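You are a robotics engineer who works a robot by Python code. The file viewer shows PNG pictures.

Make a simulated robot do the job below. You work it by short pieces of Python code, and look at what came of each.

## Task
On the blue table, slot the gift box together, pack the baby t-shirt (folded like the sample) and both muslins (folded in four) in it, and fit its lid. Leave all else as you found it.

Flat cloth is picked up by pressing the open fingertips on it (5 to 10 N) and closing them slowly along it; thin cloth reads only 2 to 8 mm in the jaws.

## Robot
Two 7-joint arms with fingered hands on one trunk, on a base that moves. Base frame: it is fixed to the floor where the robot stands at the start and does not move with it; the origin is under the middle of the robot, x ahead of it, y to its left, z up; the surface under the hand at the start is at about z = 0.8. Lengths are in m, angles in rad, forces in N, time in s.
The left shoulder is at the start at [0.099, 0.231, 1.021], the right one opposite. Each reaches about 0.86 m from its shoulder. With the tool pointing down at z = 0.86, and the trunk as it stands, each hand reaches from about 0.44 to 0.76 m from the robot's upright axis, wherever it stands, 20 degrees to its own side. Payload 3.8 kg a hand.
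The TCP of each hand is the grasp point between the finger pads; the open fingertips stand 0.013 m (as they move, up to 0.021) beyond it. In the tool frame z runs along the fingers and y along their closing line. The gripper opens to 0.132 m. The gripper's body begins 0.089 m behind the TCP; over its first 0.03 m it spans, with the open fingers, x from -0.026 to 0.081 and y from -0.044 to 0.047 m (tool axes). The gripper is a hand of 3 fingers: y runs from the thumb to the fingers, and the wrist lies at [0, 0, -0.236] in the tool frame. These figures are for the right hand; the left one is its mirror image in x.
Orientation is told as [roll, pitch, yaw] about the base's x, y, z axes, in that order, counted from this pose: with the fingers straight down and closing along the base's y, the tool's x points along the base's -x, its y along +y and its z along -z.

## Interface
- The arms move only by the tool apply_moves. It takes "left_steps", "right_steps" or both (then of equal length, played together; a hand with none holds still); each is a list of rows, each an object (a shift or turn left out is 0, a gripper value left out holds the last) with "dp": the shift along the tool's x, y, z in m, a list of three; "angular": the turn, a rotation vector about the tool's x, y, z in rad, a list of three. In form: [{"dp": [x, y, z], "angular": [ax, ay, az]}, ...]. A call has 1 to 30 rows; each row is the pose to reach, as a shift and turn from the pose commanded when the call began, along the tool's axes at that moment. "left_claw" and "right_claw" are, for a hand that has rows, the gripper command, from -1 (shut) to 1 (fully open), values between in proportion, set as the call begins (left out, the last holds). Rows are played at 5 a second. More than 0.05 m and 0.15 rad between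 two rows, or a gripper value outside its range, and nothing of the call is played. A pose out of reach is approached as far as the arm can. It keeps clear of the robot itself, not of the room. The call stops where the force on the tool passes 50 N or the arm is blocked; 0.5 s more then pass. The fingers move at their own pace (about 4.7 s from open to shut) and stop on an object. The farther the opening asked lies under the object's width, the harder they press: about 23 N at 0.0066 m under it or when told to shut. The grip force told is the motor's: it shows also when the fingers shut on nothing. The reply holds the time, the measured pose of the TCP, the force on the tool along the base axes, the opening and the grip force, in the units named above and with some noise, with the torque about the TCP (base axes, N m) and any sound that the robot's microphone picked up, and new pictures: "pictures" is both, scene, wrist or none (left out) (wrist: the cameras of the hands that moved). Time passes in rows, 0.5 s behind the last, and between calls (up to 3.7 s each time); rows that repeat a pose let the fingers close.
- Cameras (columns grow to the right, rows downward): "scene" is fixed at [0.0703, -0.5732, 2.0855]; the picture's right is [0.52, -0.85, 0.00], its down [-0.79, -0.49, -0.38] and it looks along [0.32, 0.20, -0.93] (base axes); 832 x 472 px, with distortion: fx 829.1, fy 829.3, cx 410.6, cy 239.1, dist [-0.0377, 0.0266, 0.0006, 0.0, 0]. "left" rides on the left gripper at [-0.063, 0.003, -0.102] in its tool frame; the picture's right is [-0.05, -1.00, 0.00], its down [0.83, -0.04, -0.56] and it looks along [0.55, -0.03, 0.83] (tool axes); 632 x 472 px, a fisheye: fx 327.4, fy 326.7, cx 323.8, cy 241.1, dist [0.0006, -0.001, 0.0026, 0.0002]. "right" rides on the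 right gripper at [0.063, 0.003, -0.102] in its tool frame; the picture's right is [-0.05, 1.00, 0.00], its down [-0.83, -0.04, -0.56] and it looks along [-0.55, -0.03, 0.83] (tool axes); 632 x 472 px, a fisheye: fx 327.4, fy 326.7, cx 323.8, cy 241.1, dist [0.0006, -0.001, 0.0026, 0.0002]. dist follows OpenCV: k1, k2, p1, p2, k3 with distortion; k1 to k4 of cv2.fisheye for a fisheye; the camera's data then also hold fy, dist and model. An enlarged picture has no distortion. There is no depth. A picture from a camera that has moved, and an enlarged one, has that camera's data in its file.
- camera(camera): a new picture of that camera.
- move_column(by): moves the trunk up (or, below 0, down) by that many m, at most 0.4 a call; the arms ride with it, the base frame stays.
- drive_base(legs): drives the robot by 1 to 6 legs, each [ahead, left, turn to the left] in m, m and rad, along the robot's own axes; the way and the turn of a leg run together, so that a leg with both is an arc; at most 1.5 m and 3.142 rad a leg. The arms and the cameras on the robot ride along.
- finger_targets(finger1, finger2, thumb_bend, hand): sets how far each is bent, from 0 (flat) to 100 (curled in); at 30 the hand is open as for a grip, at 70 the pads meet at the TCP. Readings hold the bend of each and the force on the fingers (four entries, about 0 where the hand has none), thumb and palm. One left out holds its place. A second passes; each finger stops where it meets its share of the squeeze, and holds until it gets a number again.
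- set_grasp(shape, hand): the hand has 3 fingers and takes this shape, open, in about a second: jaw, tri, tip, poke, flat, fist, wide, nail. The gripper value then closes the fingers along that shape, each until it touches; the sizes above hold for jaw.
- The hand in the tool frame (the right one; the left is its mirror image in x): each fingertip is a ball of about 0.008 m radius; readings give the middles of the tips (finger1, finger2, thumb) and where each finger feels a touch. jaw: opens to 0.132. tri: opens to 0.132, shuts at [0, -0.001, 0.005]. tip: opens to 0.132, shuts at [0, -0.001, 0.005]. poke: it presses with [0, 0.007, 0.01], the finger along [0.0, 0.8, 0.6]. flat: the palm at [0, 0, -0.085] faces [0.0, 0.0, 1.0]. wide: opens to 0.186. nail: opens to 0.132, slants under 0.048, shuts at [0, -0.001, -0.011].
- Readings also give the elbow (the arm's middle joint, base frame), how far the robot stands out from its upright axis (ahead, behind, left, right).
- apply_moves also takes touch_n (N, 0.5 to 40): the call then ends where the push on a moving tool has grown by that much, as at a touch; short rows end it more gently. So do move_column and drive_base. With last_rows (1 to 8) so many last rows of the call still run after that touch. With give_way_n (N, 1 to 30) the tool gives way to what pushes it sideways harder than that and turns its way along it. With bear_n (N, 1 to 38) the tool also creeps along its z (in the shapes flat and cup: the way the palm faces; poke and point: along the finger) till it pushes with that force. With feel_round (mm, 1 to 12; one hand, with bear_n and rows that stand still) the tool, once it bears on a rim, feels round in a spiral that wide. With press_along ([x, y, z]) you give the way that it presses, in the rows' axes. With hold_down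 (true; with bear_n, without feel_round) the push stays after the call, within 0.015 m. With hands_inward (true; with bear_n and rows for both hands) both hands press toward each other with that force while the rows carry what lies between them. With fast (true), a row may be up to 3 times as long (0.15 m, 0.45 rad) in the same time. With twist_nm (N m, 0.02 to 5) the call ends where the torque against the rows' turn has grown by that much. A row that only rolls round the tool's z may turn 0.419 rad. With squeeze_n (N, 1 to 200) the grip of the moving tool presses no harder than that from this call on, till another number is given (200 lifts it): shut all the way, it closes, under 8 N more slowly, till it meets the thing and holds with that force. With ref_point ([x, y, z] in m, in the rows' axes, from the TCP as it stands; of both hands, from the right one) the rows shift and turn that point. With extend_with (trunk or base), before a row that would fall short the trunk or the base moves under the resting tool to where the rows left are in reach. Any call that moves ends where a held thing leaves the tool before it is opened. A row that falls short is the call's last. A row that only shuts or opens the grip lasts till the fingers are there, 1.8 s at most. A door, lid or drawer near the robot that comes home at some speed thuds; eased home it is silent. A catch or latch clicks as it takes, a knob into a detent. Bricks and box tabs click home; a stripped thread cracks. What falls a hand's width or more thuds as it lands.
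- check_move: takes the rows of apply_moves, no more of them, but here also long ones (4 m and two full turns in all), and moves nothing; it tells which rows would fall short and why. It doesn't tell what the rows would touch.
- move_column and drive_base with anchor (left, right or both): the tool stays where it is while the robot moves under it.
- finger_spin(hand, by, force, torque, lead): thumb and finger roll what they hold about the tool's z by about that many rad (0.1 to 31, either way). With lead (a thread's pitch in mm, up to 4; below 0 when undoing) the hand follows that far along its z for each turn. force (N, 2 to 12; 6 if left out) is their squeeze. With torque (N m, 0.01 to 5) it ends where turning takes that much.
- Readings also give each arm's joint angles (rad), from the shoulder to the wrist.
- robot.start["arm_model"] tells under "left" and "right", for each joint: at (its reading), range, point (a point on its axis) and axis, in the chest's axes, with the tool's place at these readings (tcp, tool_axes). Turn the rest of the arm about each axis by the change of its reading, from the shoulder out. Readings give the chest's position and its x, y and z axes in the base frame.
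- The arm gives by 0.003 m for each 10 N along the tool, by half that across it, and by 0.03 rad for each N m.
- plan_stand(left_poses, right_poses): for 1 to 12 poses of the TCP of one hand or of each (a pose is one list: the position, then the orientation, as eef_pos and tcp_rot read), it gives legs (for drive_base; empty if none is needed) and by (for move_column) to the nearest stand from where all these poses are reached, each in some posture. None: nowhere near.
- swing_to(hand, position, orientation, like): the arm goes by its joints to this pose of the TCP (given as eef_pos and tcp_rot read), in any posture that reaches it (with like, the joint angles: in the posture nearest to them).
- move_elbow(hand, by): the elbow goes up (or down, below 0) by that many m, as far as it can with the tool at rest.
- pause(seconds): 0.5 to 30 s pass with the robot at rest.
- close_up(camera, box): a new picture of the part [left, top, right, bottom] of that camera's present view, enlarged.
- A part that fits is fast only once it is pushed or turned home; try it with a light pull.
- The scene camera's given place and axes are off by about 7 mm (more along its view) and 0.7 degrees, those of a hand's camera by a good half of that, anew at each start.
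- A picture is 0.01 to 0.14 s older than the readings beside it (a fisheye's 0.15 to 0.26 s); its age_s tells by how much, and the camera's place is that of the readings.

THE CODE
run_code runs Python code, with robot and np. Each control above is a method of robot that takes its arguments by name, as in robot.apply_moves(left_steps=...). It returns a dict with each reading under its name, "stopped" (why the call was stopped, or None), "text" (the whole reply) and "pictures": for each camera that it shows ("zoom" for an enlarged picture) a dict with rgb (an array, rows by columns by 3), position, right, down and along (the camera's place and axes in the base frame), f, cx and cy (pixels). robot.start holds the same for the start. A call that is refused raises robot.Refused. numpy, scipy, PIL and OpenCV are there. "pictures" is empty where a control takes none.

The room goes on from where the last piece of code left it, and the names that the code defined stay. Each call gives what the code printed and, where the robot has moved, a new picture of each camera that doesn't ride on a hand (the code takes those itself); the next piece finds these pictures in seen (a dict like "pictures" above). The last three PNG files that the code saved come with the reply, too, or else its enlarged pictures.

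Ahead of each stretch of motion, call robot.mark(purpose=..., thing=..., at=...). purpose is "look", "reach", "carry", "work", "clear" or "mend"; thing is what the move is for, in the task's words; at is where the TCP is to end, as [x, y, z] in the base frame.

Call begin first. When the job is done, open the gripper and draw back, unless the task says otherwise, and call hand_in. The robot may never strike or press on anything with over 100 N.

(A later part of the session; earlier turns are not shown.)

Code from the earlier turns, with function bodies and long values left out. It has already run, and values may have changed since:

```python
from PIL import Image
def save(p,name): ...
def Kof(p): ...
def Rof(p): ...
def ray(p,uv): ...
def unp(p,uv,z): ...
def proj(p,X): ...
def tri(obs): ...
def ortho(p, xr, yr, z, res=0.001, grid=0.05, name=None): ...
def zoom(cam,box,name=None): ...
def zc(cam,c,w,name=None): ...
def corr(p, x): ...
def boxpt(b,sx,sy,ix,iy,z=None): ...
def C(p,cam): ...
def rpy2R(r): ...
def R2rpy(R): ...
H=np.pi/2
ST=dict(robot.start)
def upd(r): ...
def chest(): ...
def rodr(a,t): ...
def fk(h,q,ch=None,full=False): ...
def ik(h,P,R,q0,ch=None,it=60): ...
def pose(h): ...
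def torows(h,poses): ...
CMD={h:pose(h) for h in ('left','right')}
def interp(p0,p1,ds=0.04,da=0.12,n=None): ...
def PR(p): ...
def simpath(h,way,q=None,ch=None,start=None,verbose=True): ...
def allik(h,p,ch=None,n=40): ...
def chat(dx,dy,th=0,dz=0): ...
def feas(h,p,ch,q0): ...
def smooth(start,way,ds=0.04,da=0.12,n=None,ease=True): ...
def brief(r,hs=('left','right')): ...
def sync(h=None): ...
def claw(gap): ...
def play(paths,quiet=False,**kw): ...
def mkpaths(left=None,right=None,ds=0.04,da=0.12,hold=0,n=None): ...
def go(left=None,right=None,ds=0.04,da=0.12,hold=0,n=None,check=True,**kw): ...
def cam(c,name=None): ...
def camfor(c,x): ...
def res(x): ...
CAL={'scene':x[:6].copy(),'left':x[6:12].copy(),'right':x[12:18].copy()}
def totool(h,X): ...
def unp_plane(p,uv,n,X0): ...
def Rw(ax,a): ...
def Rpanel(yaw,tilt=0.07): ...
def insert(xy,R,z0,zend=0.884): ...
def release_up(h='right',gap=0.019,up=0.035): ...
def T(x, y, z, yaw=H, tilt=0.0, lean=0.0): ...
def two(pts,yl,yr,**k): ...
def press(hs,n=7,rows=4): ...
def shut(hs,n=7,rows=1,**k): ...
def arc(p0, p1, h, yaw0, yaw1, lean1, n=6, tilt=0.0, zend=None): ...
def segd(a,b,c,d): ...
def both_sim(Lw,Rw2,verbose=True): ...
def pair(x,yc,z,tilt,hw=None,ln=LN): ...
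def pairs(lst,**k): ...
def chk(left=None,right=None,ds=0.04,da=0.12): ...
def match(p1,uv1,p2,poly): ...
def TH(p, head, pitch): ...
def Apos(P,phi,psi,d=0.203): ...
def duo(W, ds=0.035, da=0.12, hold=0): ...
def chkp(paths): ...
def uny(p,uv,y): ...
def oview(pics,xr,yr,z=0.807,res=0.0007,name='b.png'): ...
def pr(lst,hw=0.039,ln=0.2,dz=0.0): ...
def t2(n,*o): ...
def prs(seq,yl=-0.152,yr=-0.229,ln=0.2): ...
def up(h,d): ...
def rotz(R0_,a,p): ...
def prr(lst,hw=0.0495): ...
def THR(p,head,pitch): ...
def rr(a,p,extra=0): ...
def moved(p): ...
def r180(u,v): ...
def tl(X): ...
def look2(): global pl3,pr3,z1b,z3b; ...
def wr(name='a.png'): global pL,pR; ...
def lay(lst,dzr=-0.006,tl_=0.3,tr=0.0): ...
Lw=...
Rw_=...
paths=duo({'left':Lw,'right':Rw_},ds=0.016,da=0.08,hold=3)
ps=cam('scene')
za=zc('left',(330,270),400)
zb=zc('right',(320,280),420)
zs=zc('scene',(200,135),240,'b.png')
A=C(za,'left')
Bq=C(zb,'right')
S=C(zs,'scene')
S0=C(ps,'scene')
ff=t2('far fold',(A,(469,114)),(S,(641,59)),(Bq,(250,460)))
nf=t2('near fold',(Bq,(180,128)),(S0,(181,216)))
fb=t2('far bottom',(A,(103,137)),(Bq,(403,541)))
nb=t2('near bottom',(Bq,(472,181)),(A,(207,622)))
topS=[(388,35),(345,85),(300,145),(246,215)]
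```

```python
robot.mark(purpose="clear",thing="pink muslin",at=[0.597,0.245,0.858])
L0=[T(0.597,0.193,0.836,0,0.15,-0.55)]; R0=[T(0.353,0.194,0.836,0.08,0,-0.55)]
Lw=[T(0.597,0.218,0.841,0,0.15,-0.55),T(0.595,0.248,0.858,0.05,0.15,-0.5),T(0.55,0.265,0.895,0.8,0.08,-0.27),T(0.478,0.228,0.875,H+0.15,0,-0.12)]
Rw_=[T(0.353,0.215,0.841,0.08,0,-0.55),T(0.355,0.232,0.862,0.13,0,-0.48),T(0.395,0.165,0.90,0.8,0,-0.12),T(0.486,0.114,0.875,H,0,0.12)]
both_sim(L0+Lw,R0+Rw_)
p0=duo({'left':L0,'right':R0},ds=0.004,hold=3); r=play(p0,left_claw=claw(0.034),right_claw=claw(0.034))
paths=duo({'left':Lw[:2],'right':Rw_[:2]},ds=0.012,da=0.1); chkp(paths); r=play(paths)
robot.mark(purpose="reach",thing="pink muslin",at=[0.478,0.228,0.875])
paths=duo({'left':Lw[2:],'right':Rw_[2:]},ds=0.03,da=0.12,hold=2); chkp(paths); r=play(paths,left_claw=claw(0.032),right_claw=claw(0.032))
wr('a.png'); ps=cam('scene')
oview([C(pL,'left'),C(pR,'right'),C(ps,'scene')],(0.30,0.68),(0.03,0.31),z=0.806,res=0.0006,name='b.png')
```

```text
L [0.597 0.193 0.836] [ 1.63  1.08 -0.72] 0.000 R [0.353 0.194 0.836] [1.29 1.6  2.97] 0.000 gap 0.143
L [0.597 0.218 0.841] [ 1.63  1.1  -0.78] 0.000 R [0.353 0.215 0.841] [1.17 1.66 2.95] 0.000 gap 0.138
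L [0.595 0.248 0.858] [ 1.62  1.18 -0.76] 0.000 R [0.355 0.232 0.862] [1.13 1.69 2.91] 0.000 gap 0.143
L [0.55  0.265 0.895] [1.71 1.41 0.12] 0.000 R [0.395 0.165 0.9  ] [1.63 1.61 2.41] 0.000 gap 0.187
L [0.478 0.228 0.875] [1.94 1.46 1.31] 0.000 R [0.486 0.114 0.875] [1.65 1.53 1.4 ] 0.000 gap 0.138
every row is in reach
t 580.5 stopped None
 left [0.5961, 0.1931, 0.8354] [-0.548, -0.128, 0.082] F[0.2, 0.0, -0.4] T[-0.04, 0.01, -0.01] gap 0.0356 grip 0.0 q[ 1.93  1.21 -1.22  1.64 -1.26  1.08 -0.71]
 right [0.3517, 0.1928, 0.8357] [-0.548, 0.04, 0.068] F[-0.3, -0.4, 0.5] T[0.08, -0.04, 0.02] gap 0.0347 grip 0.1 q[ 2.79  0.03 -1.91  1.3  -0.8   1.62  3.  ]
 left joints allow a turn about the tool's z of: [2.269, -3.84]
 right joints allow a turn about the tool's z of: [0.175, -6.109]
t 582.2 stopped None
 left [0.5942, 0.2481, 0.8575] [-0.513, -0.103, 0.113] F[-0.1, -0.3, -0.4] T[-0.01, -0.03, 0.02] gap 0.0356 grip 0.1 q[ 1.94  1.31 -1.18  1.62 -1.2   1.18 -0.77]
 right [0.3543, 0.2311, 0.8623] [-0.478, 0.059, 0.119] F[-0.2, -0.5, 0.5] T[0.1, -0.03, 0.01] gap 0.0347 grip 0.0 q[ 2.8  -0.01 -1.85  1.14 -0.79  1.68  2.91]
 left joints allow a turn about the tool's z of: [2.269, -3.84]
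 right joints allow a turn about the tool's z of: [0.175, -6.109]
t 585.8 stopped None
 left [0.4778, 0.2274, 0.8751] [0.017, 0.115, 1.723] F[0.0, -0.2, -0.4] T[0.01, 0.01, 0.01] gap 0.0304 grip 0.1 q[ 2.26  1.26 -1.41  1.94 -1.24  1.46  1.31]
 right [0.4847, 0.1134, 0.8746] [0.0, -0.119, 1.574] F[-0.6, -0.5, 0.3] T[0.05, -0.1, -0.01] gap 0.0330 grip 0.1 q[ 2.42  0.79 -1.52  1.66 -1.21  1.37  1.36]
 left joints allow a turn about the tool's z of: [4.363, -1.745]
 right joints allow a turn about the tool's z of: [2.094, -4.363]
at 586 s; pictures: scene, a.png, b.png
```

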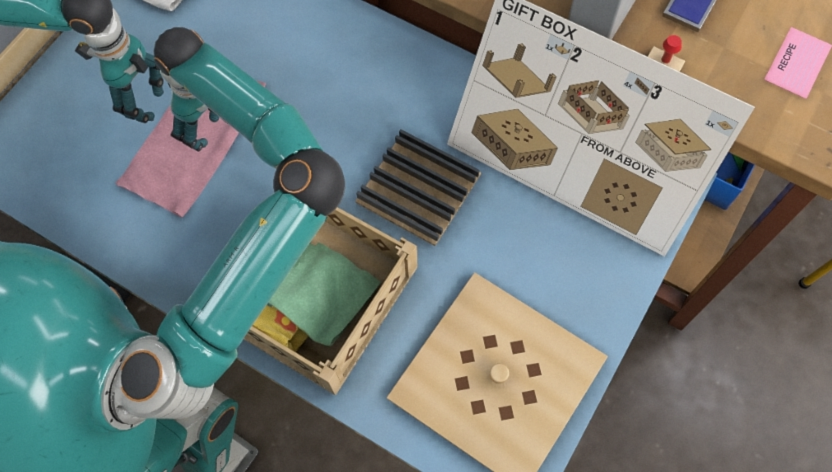

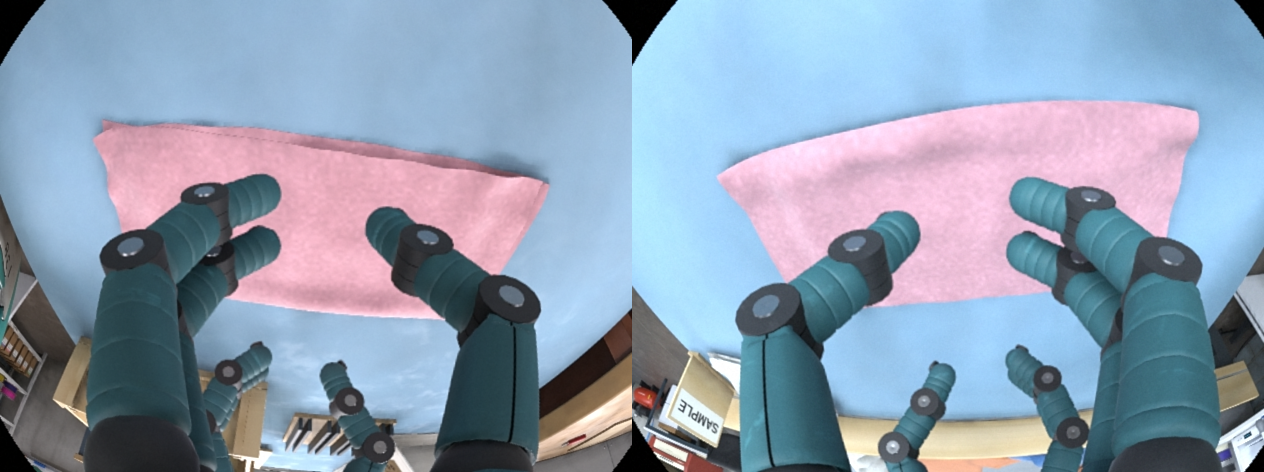

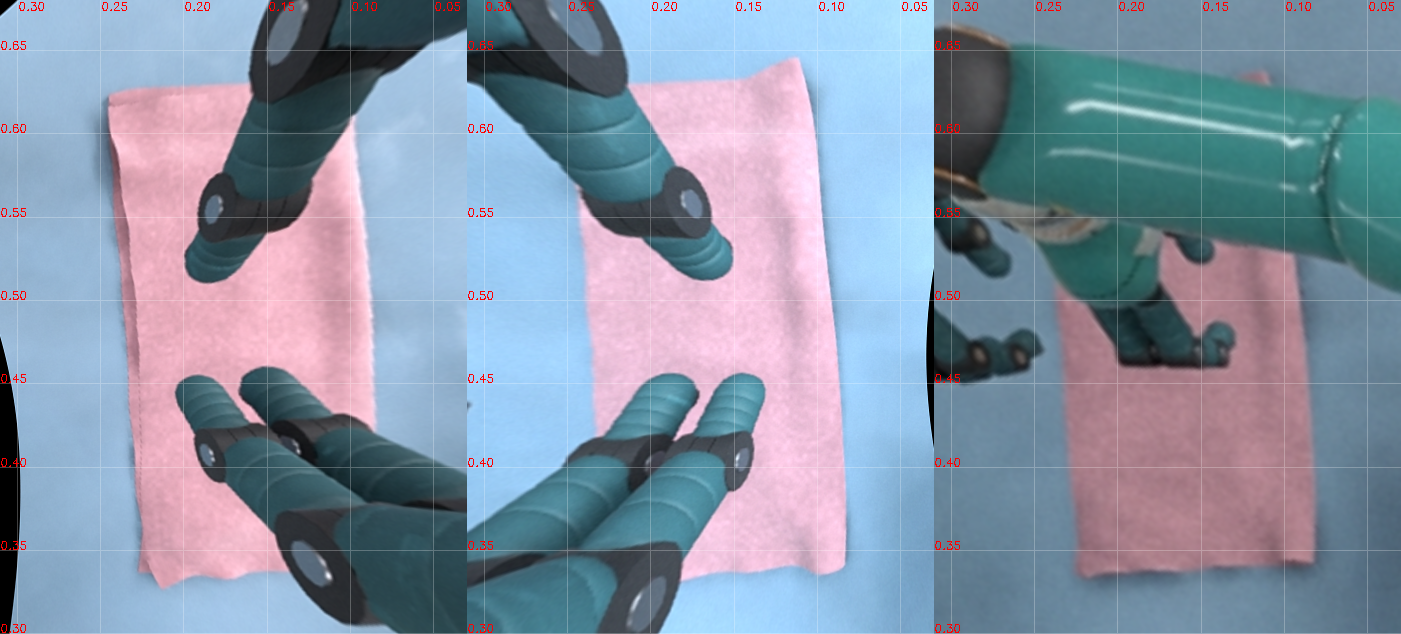

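```python
za=zc('left',(320,150),200)
Image.fromarray(za['rgb']).save('a.png')
oview([C(za,'left')],(0.42,0.54),(0.20,0.26),z=0.804,res=0.00015,name='b.png')
print(CAL['left'])
```

```text
[-0.0014  0.0003 -0.0002 -0.0007 -0.0066  0.0046]
at 586 s; pictures: a.png, b.png
```

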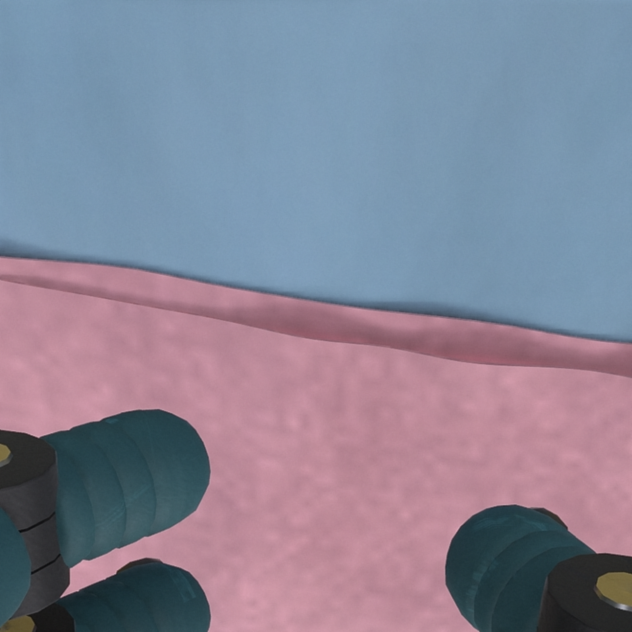

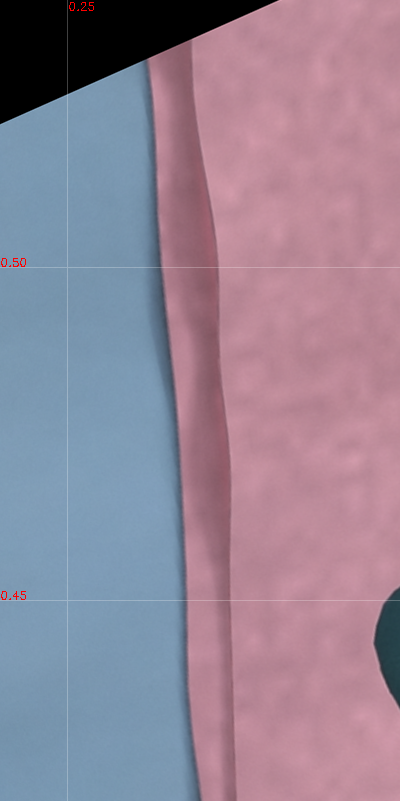

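```python
robot.mark(purpose="reach",thing="pink muslin",at=[0.487,0.117,0.818])
paths=duo({'left':[T(0.481,0.222,0.835,H+0.15,0,-0.12)],'right':[T(0.488,0.118,0.822,H,0,0.12)]},ds=0.015); chkp(paths); r=play(paths)
sync('right'); r=press(['right'],4,3)
robot.mark(purpose="work",thing="pink muslin",at=[0.487,0.107,0.817])
p=CMD['right']
r=play({'right':[(p[0]+np.array([0,-d,0]),p[1]) for d in (0.003,0.006,0.009,0.011,0.011)]},bear_n=4)
wr('a.png'); za=zc('left',(320,190),220,'c.png')
oview([C(pL,'left'),C(pR,'right')],(0.30,0.68),(0.03,0.31),z=0.805,res=0.0006,name='b.png')
```

```text
t 587.1 stopped None
 left [0.4803, 0.2219, 0.8352] [0.019, 0.115, 1.723] F[-0.2, -0.1, -0.3] T[0.0, -0.04, 0.01] gap 0.0304 grip 0.1 q[ 2.19  1.24 -1.44  1.95 -1.31  1.39  1.33]
 right [0.4869, 0.1169, 0.8216] [0.0, -0.117, 1.573] F[-0.3, -0.8, 0.5] T[0.1, -0.04, 0.0] gap 0.0330 grip 0.1 q[ 2.34  0.76 -1.56  1.68 -1.29  1.29  1.38]
 left joints allow a turn about the tool's z of: [4.363, -1.745]
 right joints allow a turn about the tool's z of: [2.269, -4.363]
t 589.0 stopped None
 right [0.486, 0.1183, 0.8153] [0.001, -0.117, 1.573] F[-0.9, -1.5, 4.6] T[0.01, 0.02, 0.01] gap 0.0330 grip 0.0 q[ 2.33  0.75 -1.57  1.68 -1.3   1.28  1.39]
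 right joints allow a turn about the tool's z of: [2.269, -4.363]
t 590.3 stopped None
 right [0.4869, 0.1086, 0.8153] [0.001, -0.119, 1.573] F[-0.3, 0.7, 4.7] T[-0.01, 0.1, -0.02] gap 0.0330 grip 0.1 q[ 2.32  0.78 -1.56  1.7  -1.3   1.28  1.38]
 right joints allow a turn about the tool's z of: [2.269, -4.363]
at 590 s; pictures: scene, a.png, c.png, b.png
```

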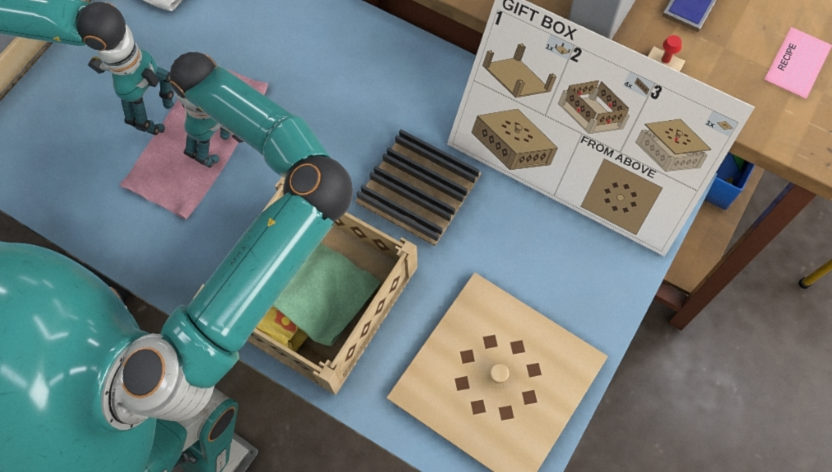

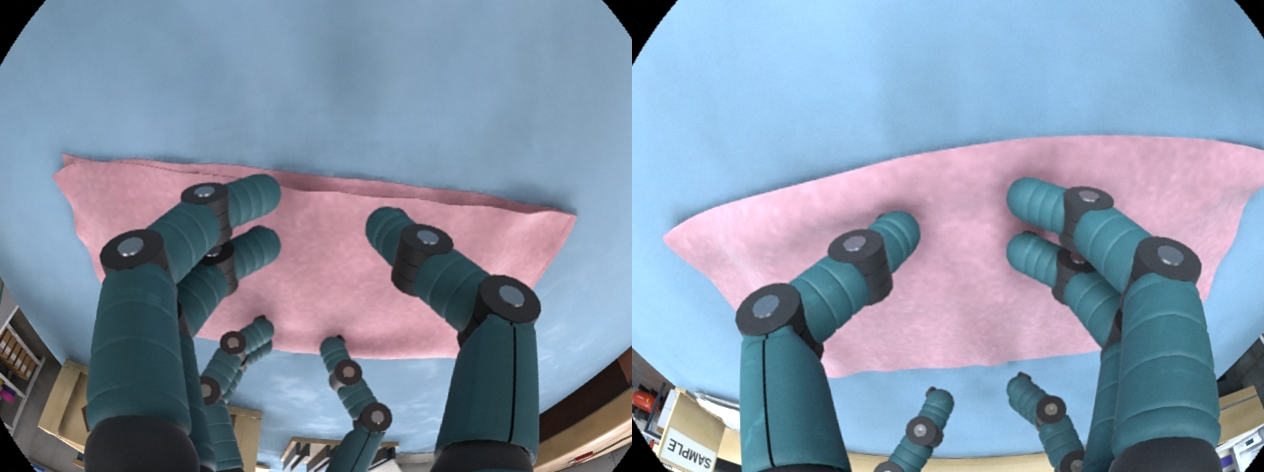

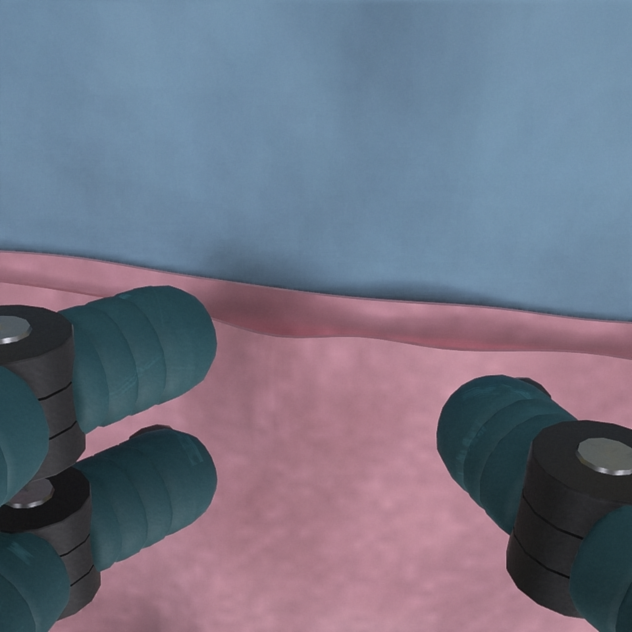

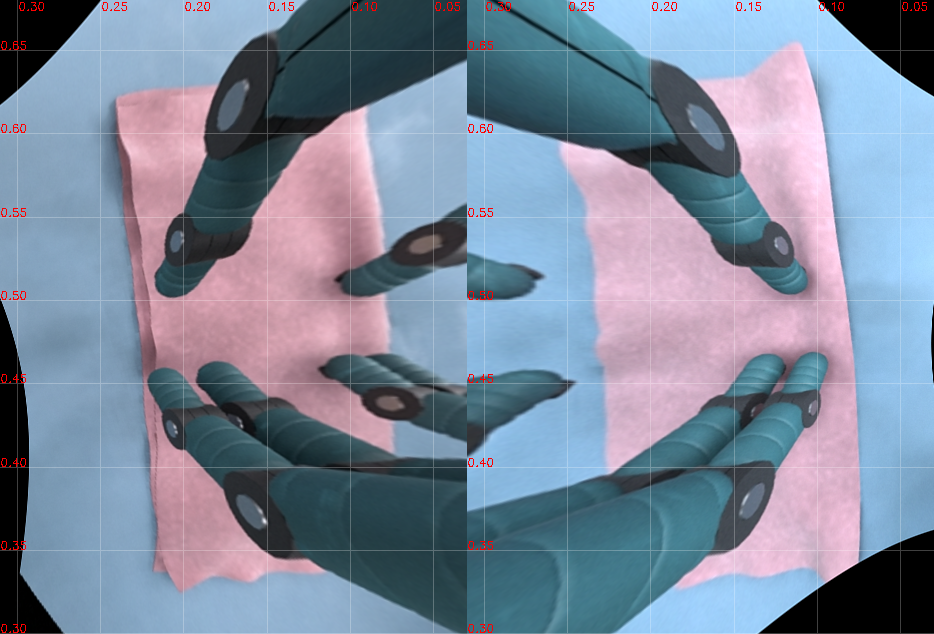

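```python
import cv2
def overlay(z,h,extra=(),name='a.png'):
    A=C(z,h); P,R=pose(h); im=z['rgb'].copy()
    for t in ST[h+'_fingertips']:
        X=P+R@np.array(t); u=proj(A,X)[0]; d=(X-np.array(A['position']))@np.array(A['along'])
        cv2.circle(im,(int(u[0]),int(u[1])),int(A['f']*0.008/d),(255,255,0),1)
    for X in extra:
        u=proj(A,X)[0]; cv2.drawMarker(im,(int(u[0]),int(u[1])),(255,0,0),cv2.MARKER_CROSS,10,1)
    Image.fromarray(im).save(name)
overlay(za,'left')
A=C(za,'left')
print('bottom',np.round(unp(A,[(60,255),(180,275),(300,292),(400,302),(500,306),(600,319)],0.804),4))
print('top',np.round(unp(A,[(40,283),(215,320),(290,337),(360,338),(440,349),(520,351),(610,355)],0.808),4))
print(ST['left_fingertips'])
```

```text
bottom [[0.433  0.2229 0.804 ]
 [0.4525 0.2235 0.804 ]
 [0.4724 0.2248 0.804 ]
 [0.4891 0.2266 0.804 ]
 [0.5056 0.2295 0.804 ]
 [0.5228 0.2308 0.804 ]]
top [[0.4309 0.2194 0.808 ]
 [0.4594 0.2188 0.808 ]
 [0.4721 0.2183 0.808 ]
 [0.4836 0.2207 0.808 ]
 [0.4972 0.2216 0.808 ]
 [0.5104 0.2242 0.808 ]
 [0.5254 0.2267 0.808 ]]
[[-0.0116, 0.0237, 0.0066], [0.0122, 0.0243, 0.0053], [0.0003, -0.0251, 0.0035]]
at 590 s; pictures: a.png
```

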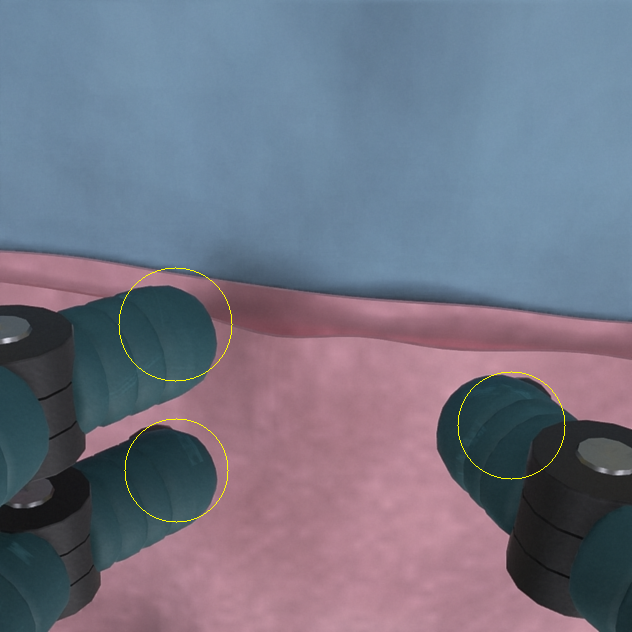

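```python
robot.mark(purpose="reach",thing="pink muslin",at=[0.481,0.218,0.815])
Rl=T(0,0,0,H+0.24,0,-0.12)[1]
off=[Rl@np.array(t) for t in ST['left_fingertips']]
yT=0.2237-off[0][1]; print(yT,[np.round(np.array([0.481,yT,0.816])+o,4) for o in off])
paths=duo({'left':[(np.array([0.481,yT,0.820]),Rl)]},ds=0.008); r=play(paths)
sync(); r=press(['left','right'],7,4)
za=zc('left',(320,210),220); overlay(za,'left',name='c.png')
```

```text
0.21889664822350594 [array([0.4552, 0.2237, 0.8088]), array([0.4603, 0.2008, 0.8128]), array([0.5055, 0.2241, 0.8118])]
t 591.2 stopped None
 left [0.4803, 0.2189, 0.8198] [0.03, 0.111, 1.812] F[-0.3, -0.2, -0.2] T[0.02, -0.05, 0.01] gap 0.0304 grip 0.1 q[ 2.17  1.22 -1.46  1.96 -1.34  1.36  1.43]
 left joints allow a turn about the tool's z of: [4.363, -1.571]
t 592.4 stopped None
 left [0.4802, 0.2182, 0.8169] [0.024, 0.113, 1.812] F[0.1, 1.3, 6.7] T[0.09, -0.05, 0.03] gap 0.0320 grip 0.0 q[ 2.17  1.22 -1.46  1.96 -1.35  1.36  1.44]
 right [0.4869, 0.1085, 0.8157] [0.003, -0.119, 1.572] F[0.2, 0.7, 7.8] T[-0.05, 0.15, -0.01] gap 0.0323 grip 0.1 q[ 2.32  0.78 -1.56  1.7  -1.3   1.28  1.38]
 left joints allow a turn about the tool's z of: [4.363, -1.571]
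 right joints allow a turn about the tool's z of: [2.269, -4.363]
at 592 s; pictures: scene, c.png
```

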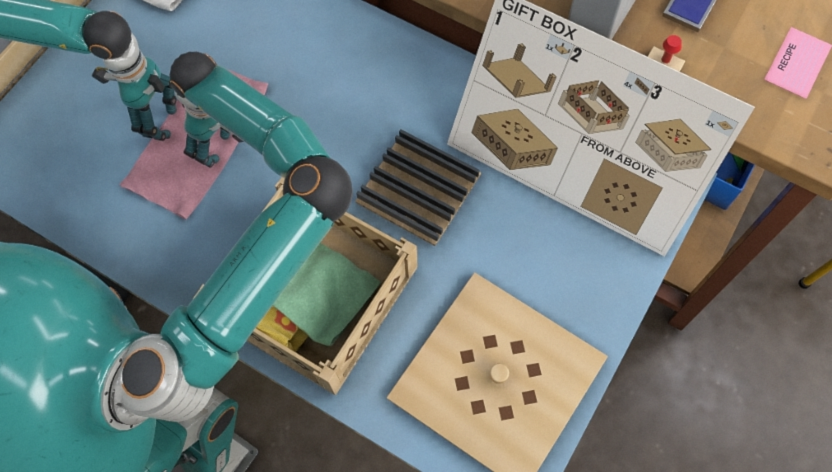

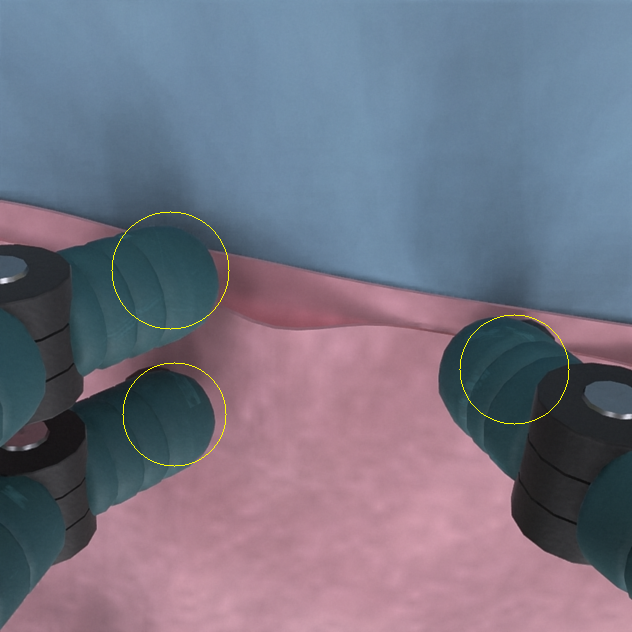

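```python
robot.mark(purpose="work",thing="pink muslin",at=[0.481,0.214,0.817])
pL_=CMD['left']; pR_=CMD['right']
r=play({'left':[(pL_[0]+np.array([0,-d,0]),pL_[1]) for d in (0.001,0.002,0.003,0.004,0.004)],'right':[pR_]*5},bear_n=7,left_claw=-1,right_claw=-1)
wr('a.png'); za=zc('left',(320,200),240); zb=zc('right',(320,200),240)
Image.fromarray(np.hstack([za['rgb'],zb['rgb']])).save('b.png'); print(ST['left_fingertips'],ST['right_fingertips'])
```

```text
t 593.9 stopped None
 left [0.481, 0.2137, 0.8172] [0.024, 0.115, 1.81] F[-0.5, 0.1, 8.1] T[-0.01, 0.01, 0.02] gap 0.0010 grip 0.1 q[ 2.17  1.21 -1.45  1.96 -1.35  1.36  1.44]
 right [0.4873, 0.108, 0.8153] [-0.002, -0.118, 1.573] F[1.1, -0.2, 6.6] T[0.09, -0.08, -0.01] gap 0.0059 grip 0.1 q[ 2.32  0.78 -1.56  1.7  -1.31  1.28  1.38]
 left joints allow a turn about the tool's z of: [4.363, -1.571]
 right joints allow a turn about the tool's z of: [2.269, -4.363]
[[-0.0124, 0.009, 0.005], [0.0115, 0.0083, 0.0069], [-0.0001, -0.0103, 0.0042]] [[0.0122, 0.0181, 0.0048], [-0.012, 0.008, 0.0053], [-0.0003, -0.0082, 0.0039]]
at 595 s; pictures: scene, a.png, b.png
```

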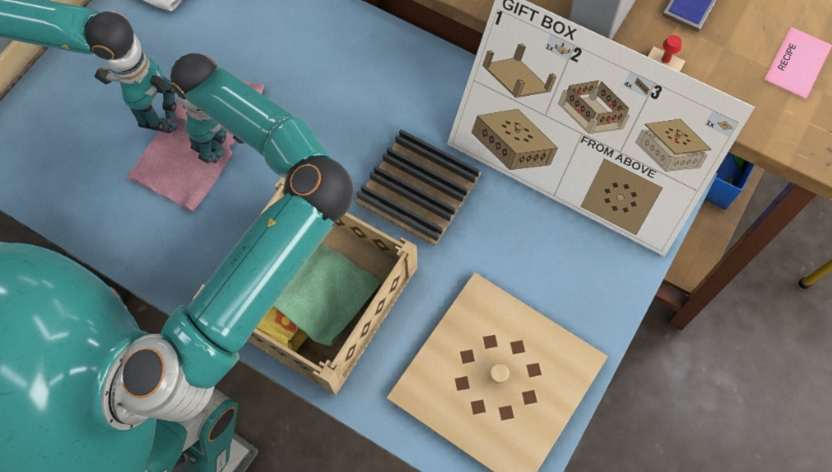

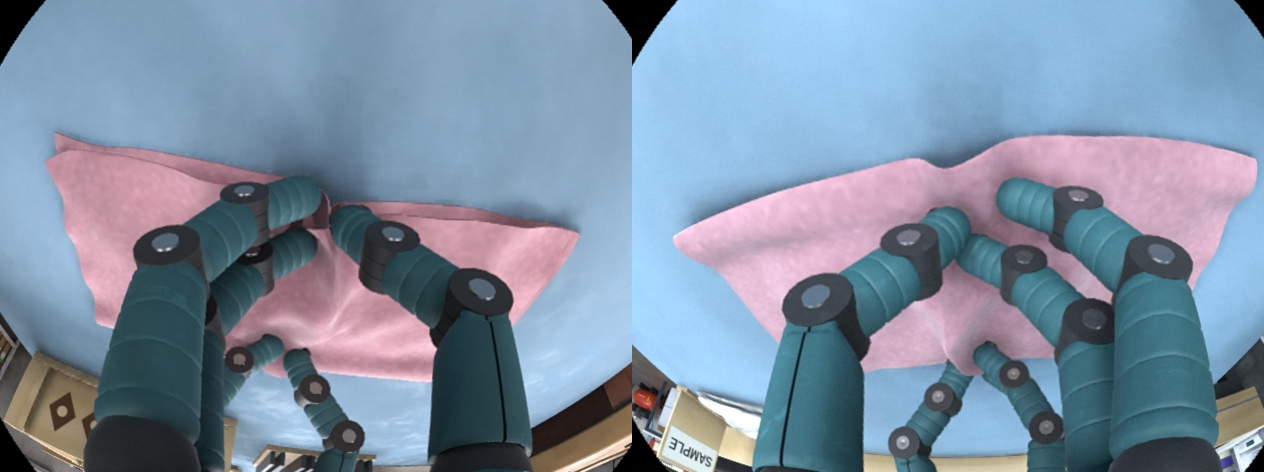

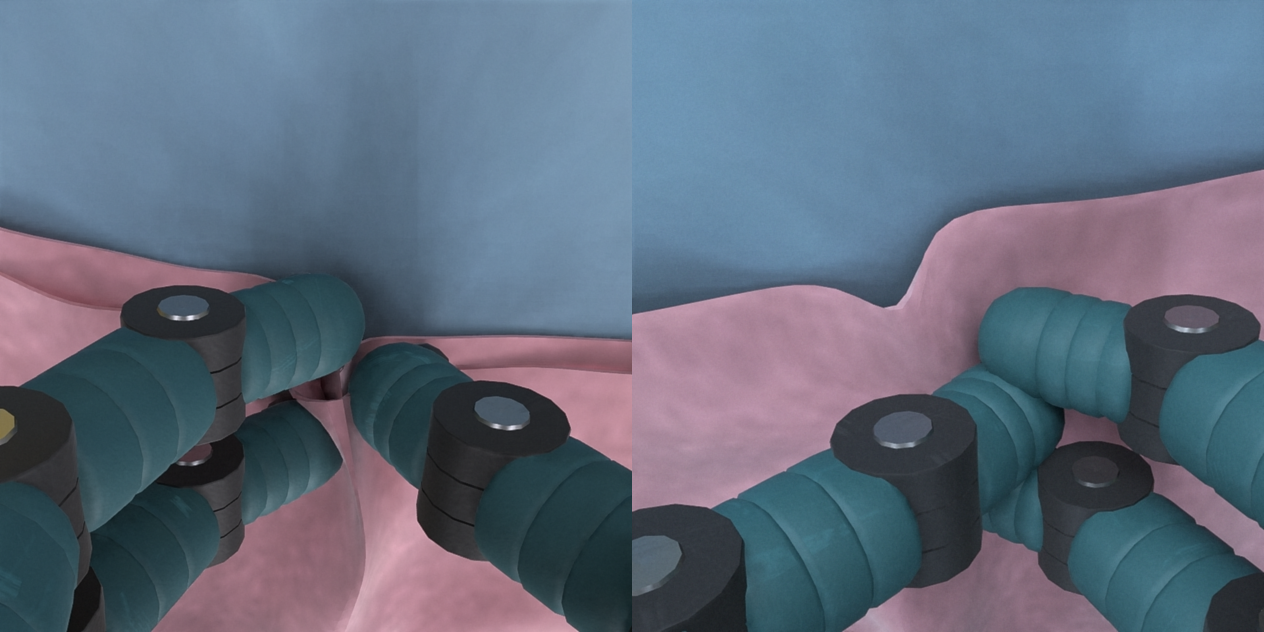

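```python
a1=zc('left',(322,215),100); a2=zc('right',(335,360),100); b1=zc('right',(335,235),130); b2=zc('left',(290,355),110)
Image.fromarray(np.hstack([a1['rgb'],a2['rgb']])).save('a.png')
Image.fromarray(np.hstack([b1['rgb'],b2['rgb']])).save('b.png')
print({k:v for k,v in ST.items() if 'finger' in k or 'grip' in k or 'touch' in k})
```

```text
{'left_finger_gap': 0.001, 'left_grip_force': 0.1, 'left_finger forces': [0.2, 0.0, 0.1, 0.0, 0.0, 0.0], 'left_fingertips': [[-0.0124, 0.009, 0.005], [0.0115, 0.0083, 0.0069], [-0.0001, -0.0103, 0.0042]], 'right_finger_gap': 0.0059, 'right_grip_force': 0.1, 'right_finger forces': [1.1, 0.1, 0.1, 0.0, 0.0, 0.0], 'right_fingertips': [[0.0122, 0.0181, 0.0048], [-0.012, 0.008, 0.0053], [-0.0003, -0.0082, 0.0039]], 'right_touch': [[0.0162, 0.0173, 0.0142], None, None], 'left_touch': [None, None, [-0.0053, -0.005, 0.0139]]}
at 595 s; pictures: a.png, b.png
```

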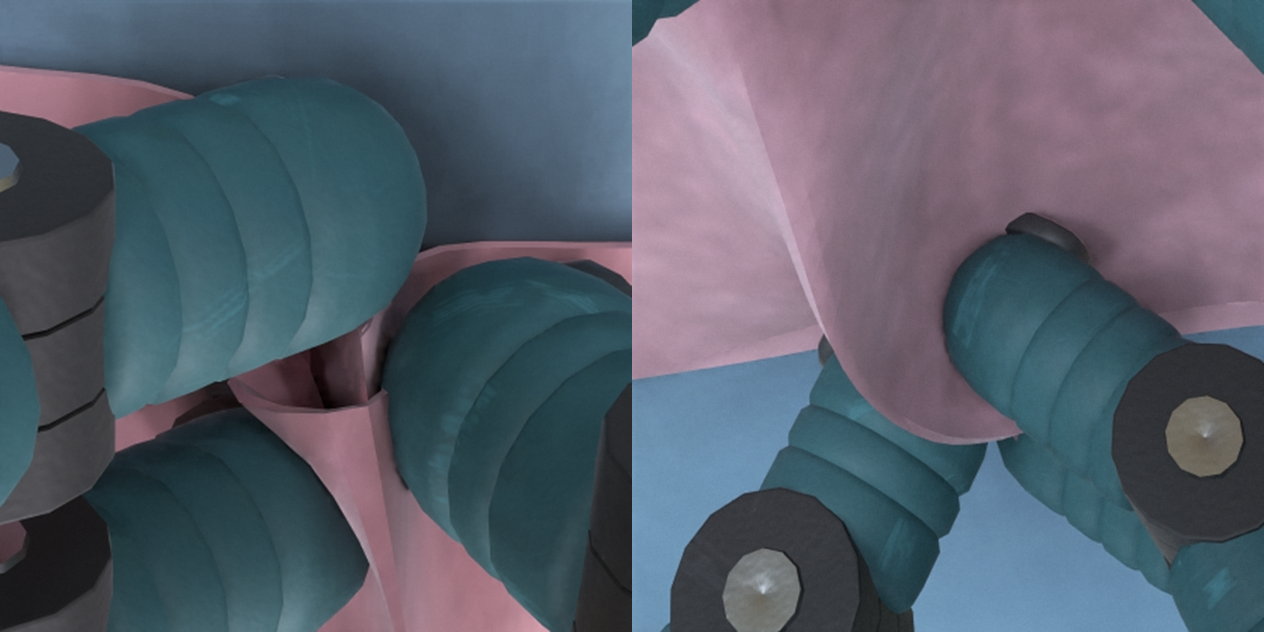

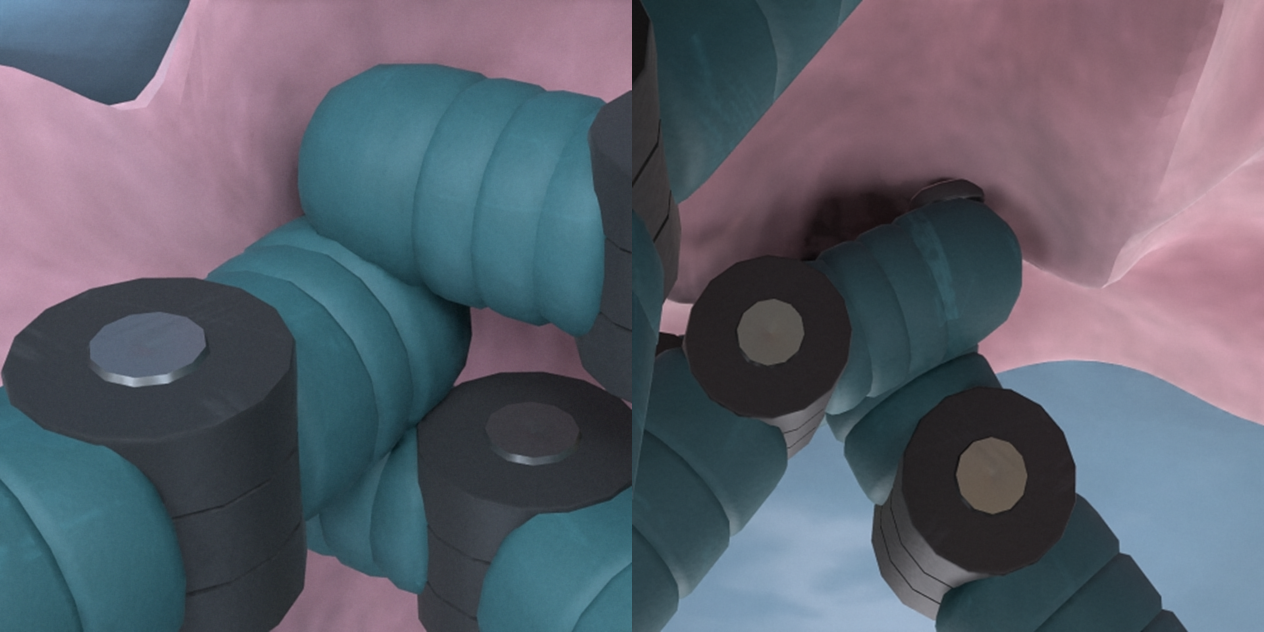

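```python
r=robot.camera(camera='right'); print(r['text'][:1500])
wr('a.png'); zs=zc('scene',(195,145),200,'b.png')
oview([C(pL,'left'),C(pR,'right')],(0.30,0.68),(0.03,0.31),z=0.805,res=0.0006,name='c.png')
```

```text
taken
at 595 s; pictures: a.png, b.png, c.png
```

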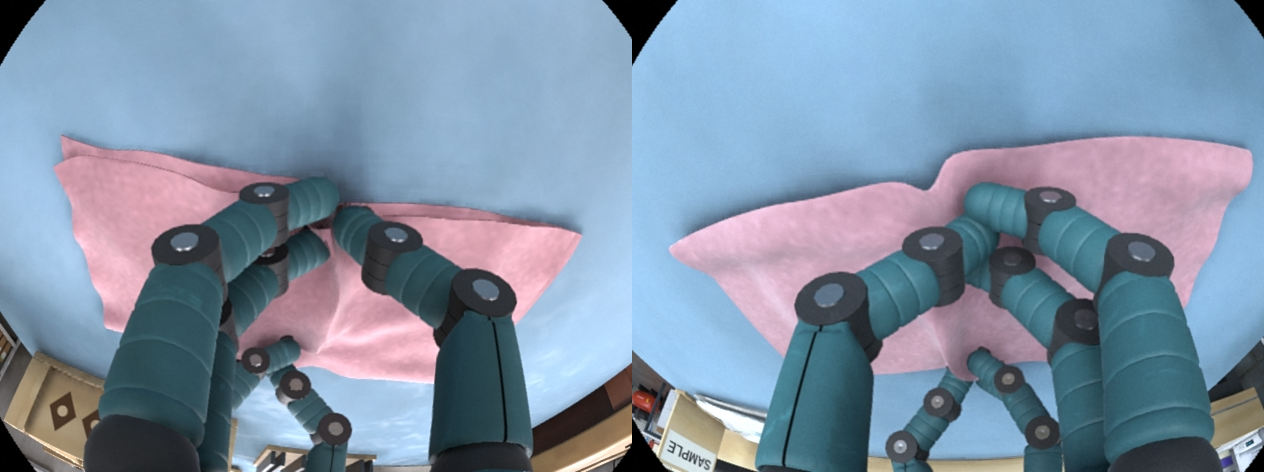

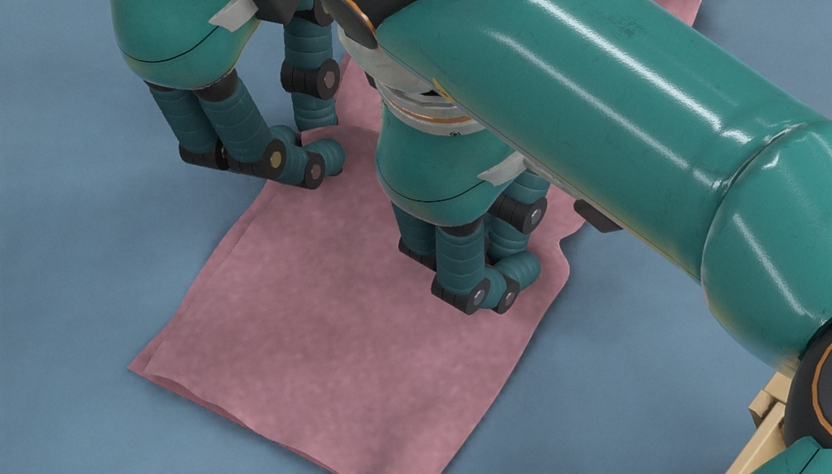

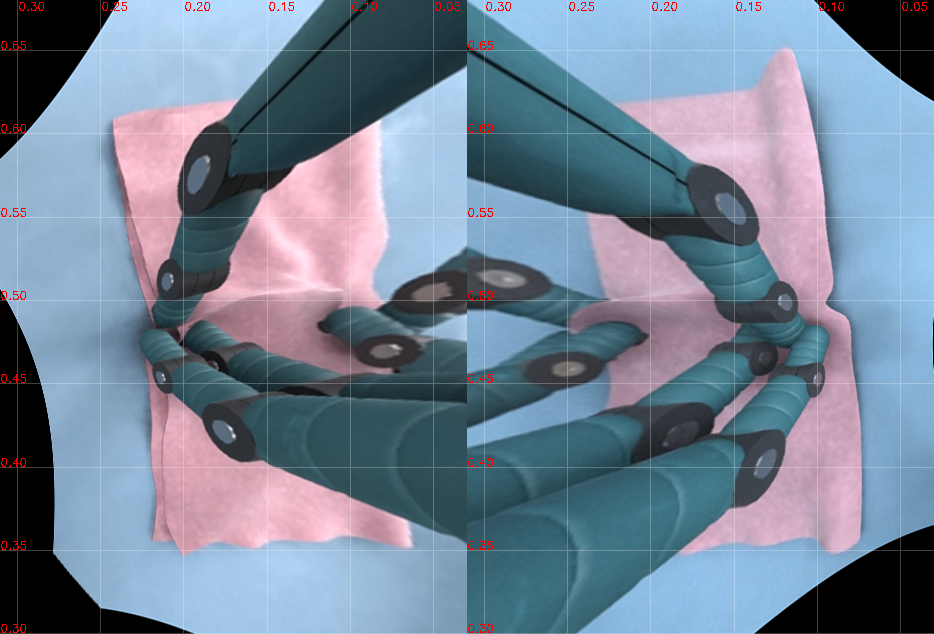

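```python
robot.mark(purpose="mend",thing="pink muslin",at=[0.492,0.112,0.832])
sync('right')
paths=duo({'right':[T(0.490,0.110,0.832,H,0,0.12)]},ds=0.008,hold=2); r=play(paths)
wr('a.png'); b1=zc('right',(335,225),200); b2=zc('left',(300,345),140)
Image.fromarray(np.hstack([b1['rgb'],np.rot90(b2['rgb'],2)])).save('b.png'); print(ST['right_fingertips'],ST['left_fingertips'],ST['left_grip_force'])
```

```text
t 596.4 stopped None
 right [0.4893, 0.1093, 0.8282] [0.0, -0.117, 1.573] F[-0.4, -0.5, 0.5] T[0.05, -0.08, -0.01] gap 0.0000 grip 3.7 q[ 2.34  0.78 -1.55  1.68 -1.28  1.31  1.37]
 right joints allow a turn about the tool's z of: [2.269, -4.363]
[[0.0126, 0.0093, 0.0026], [-0.0121, -0.0017, 0.0029], [0.0002, 0.0027, 0.0002]] [[-0.0123, 0.0036, 0.0051], [0.0119, 0.0046, 0.0064], [0.0009, -0.0112, 0.0032]] 23.2
at 596 s; pictures: scene, a.png, b.png
```

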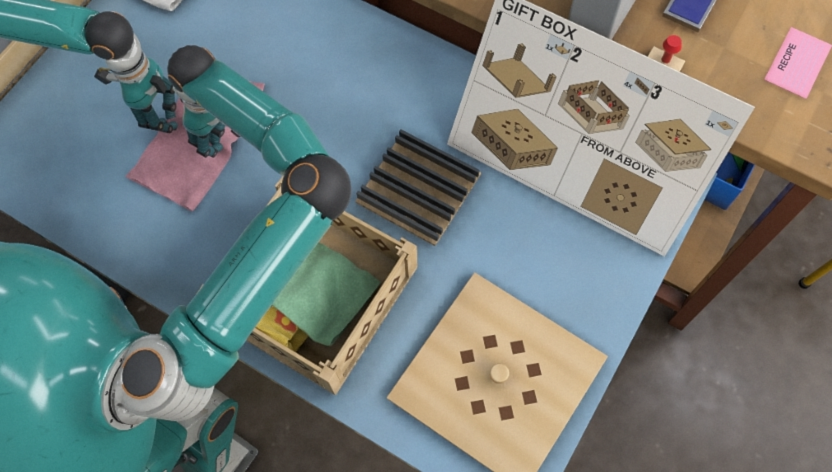

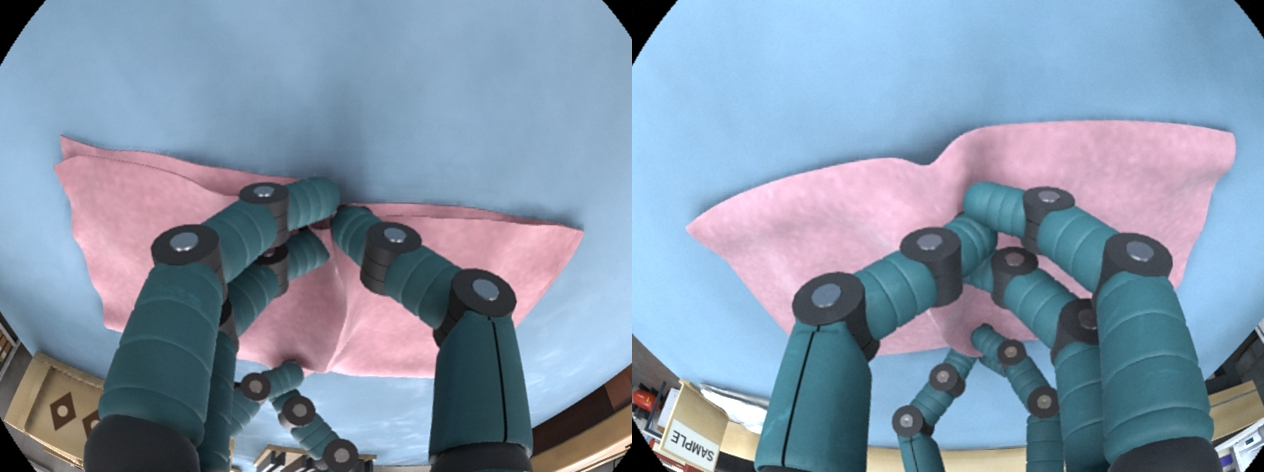

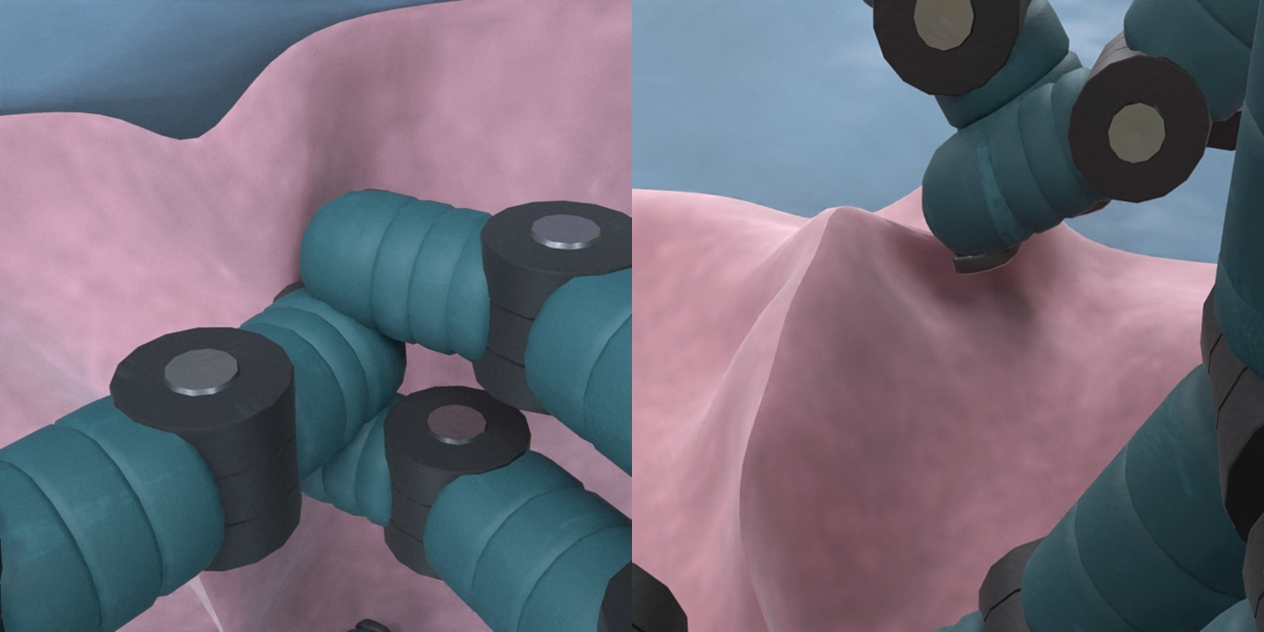

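```python
paths=duo({'right':[T(0.491,0.112,0.840,H,0,0.12)]},ds=0.004,hold=5); r=play(paths,right_claw=claw(0.040))
wr('a.png'); b1=zc('right',(325,215),220); b2=zc('left',(315,335),160)
Image.fromarray(np.hstack([b1['rgb'],np.rot90(b2['rgb'],2)])).save('b.png')
oview([C(pL,'left'),C(pR,'right')],(0.30,0.68),(0.03,0.31),z=0.808,res=0.0006,name='c.png')
```

```text
t 598.1 stopped None
 right [0.4902, 0.1109, 0.8363] [0.0, -0.117, 1.573] F[-0.5, -0.8, 0.4] T[0.11, -0.09, -0.01] gap 0.0409 grip 0.1 q[ 2.35  0.78 -1.54  1.67 -1.27  1.32  1.36]
 right joints allow a turn about the tool's z of: [2.094, -4.363]
at 598 s; pictures: scene, a.png, b.png, c.png
```

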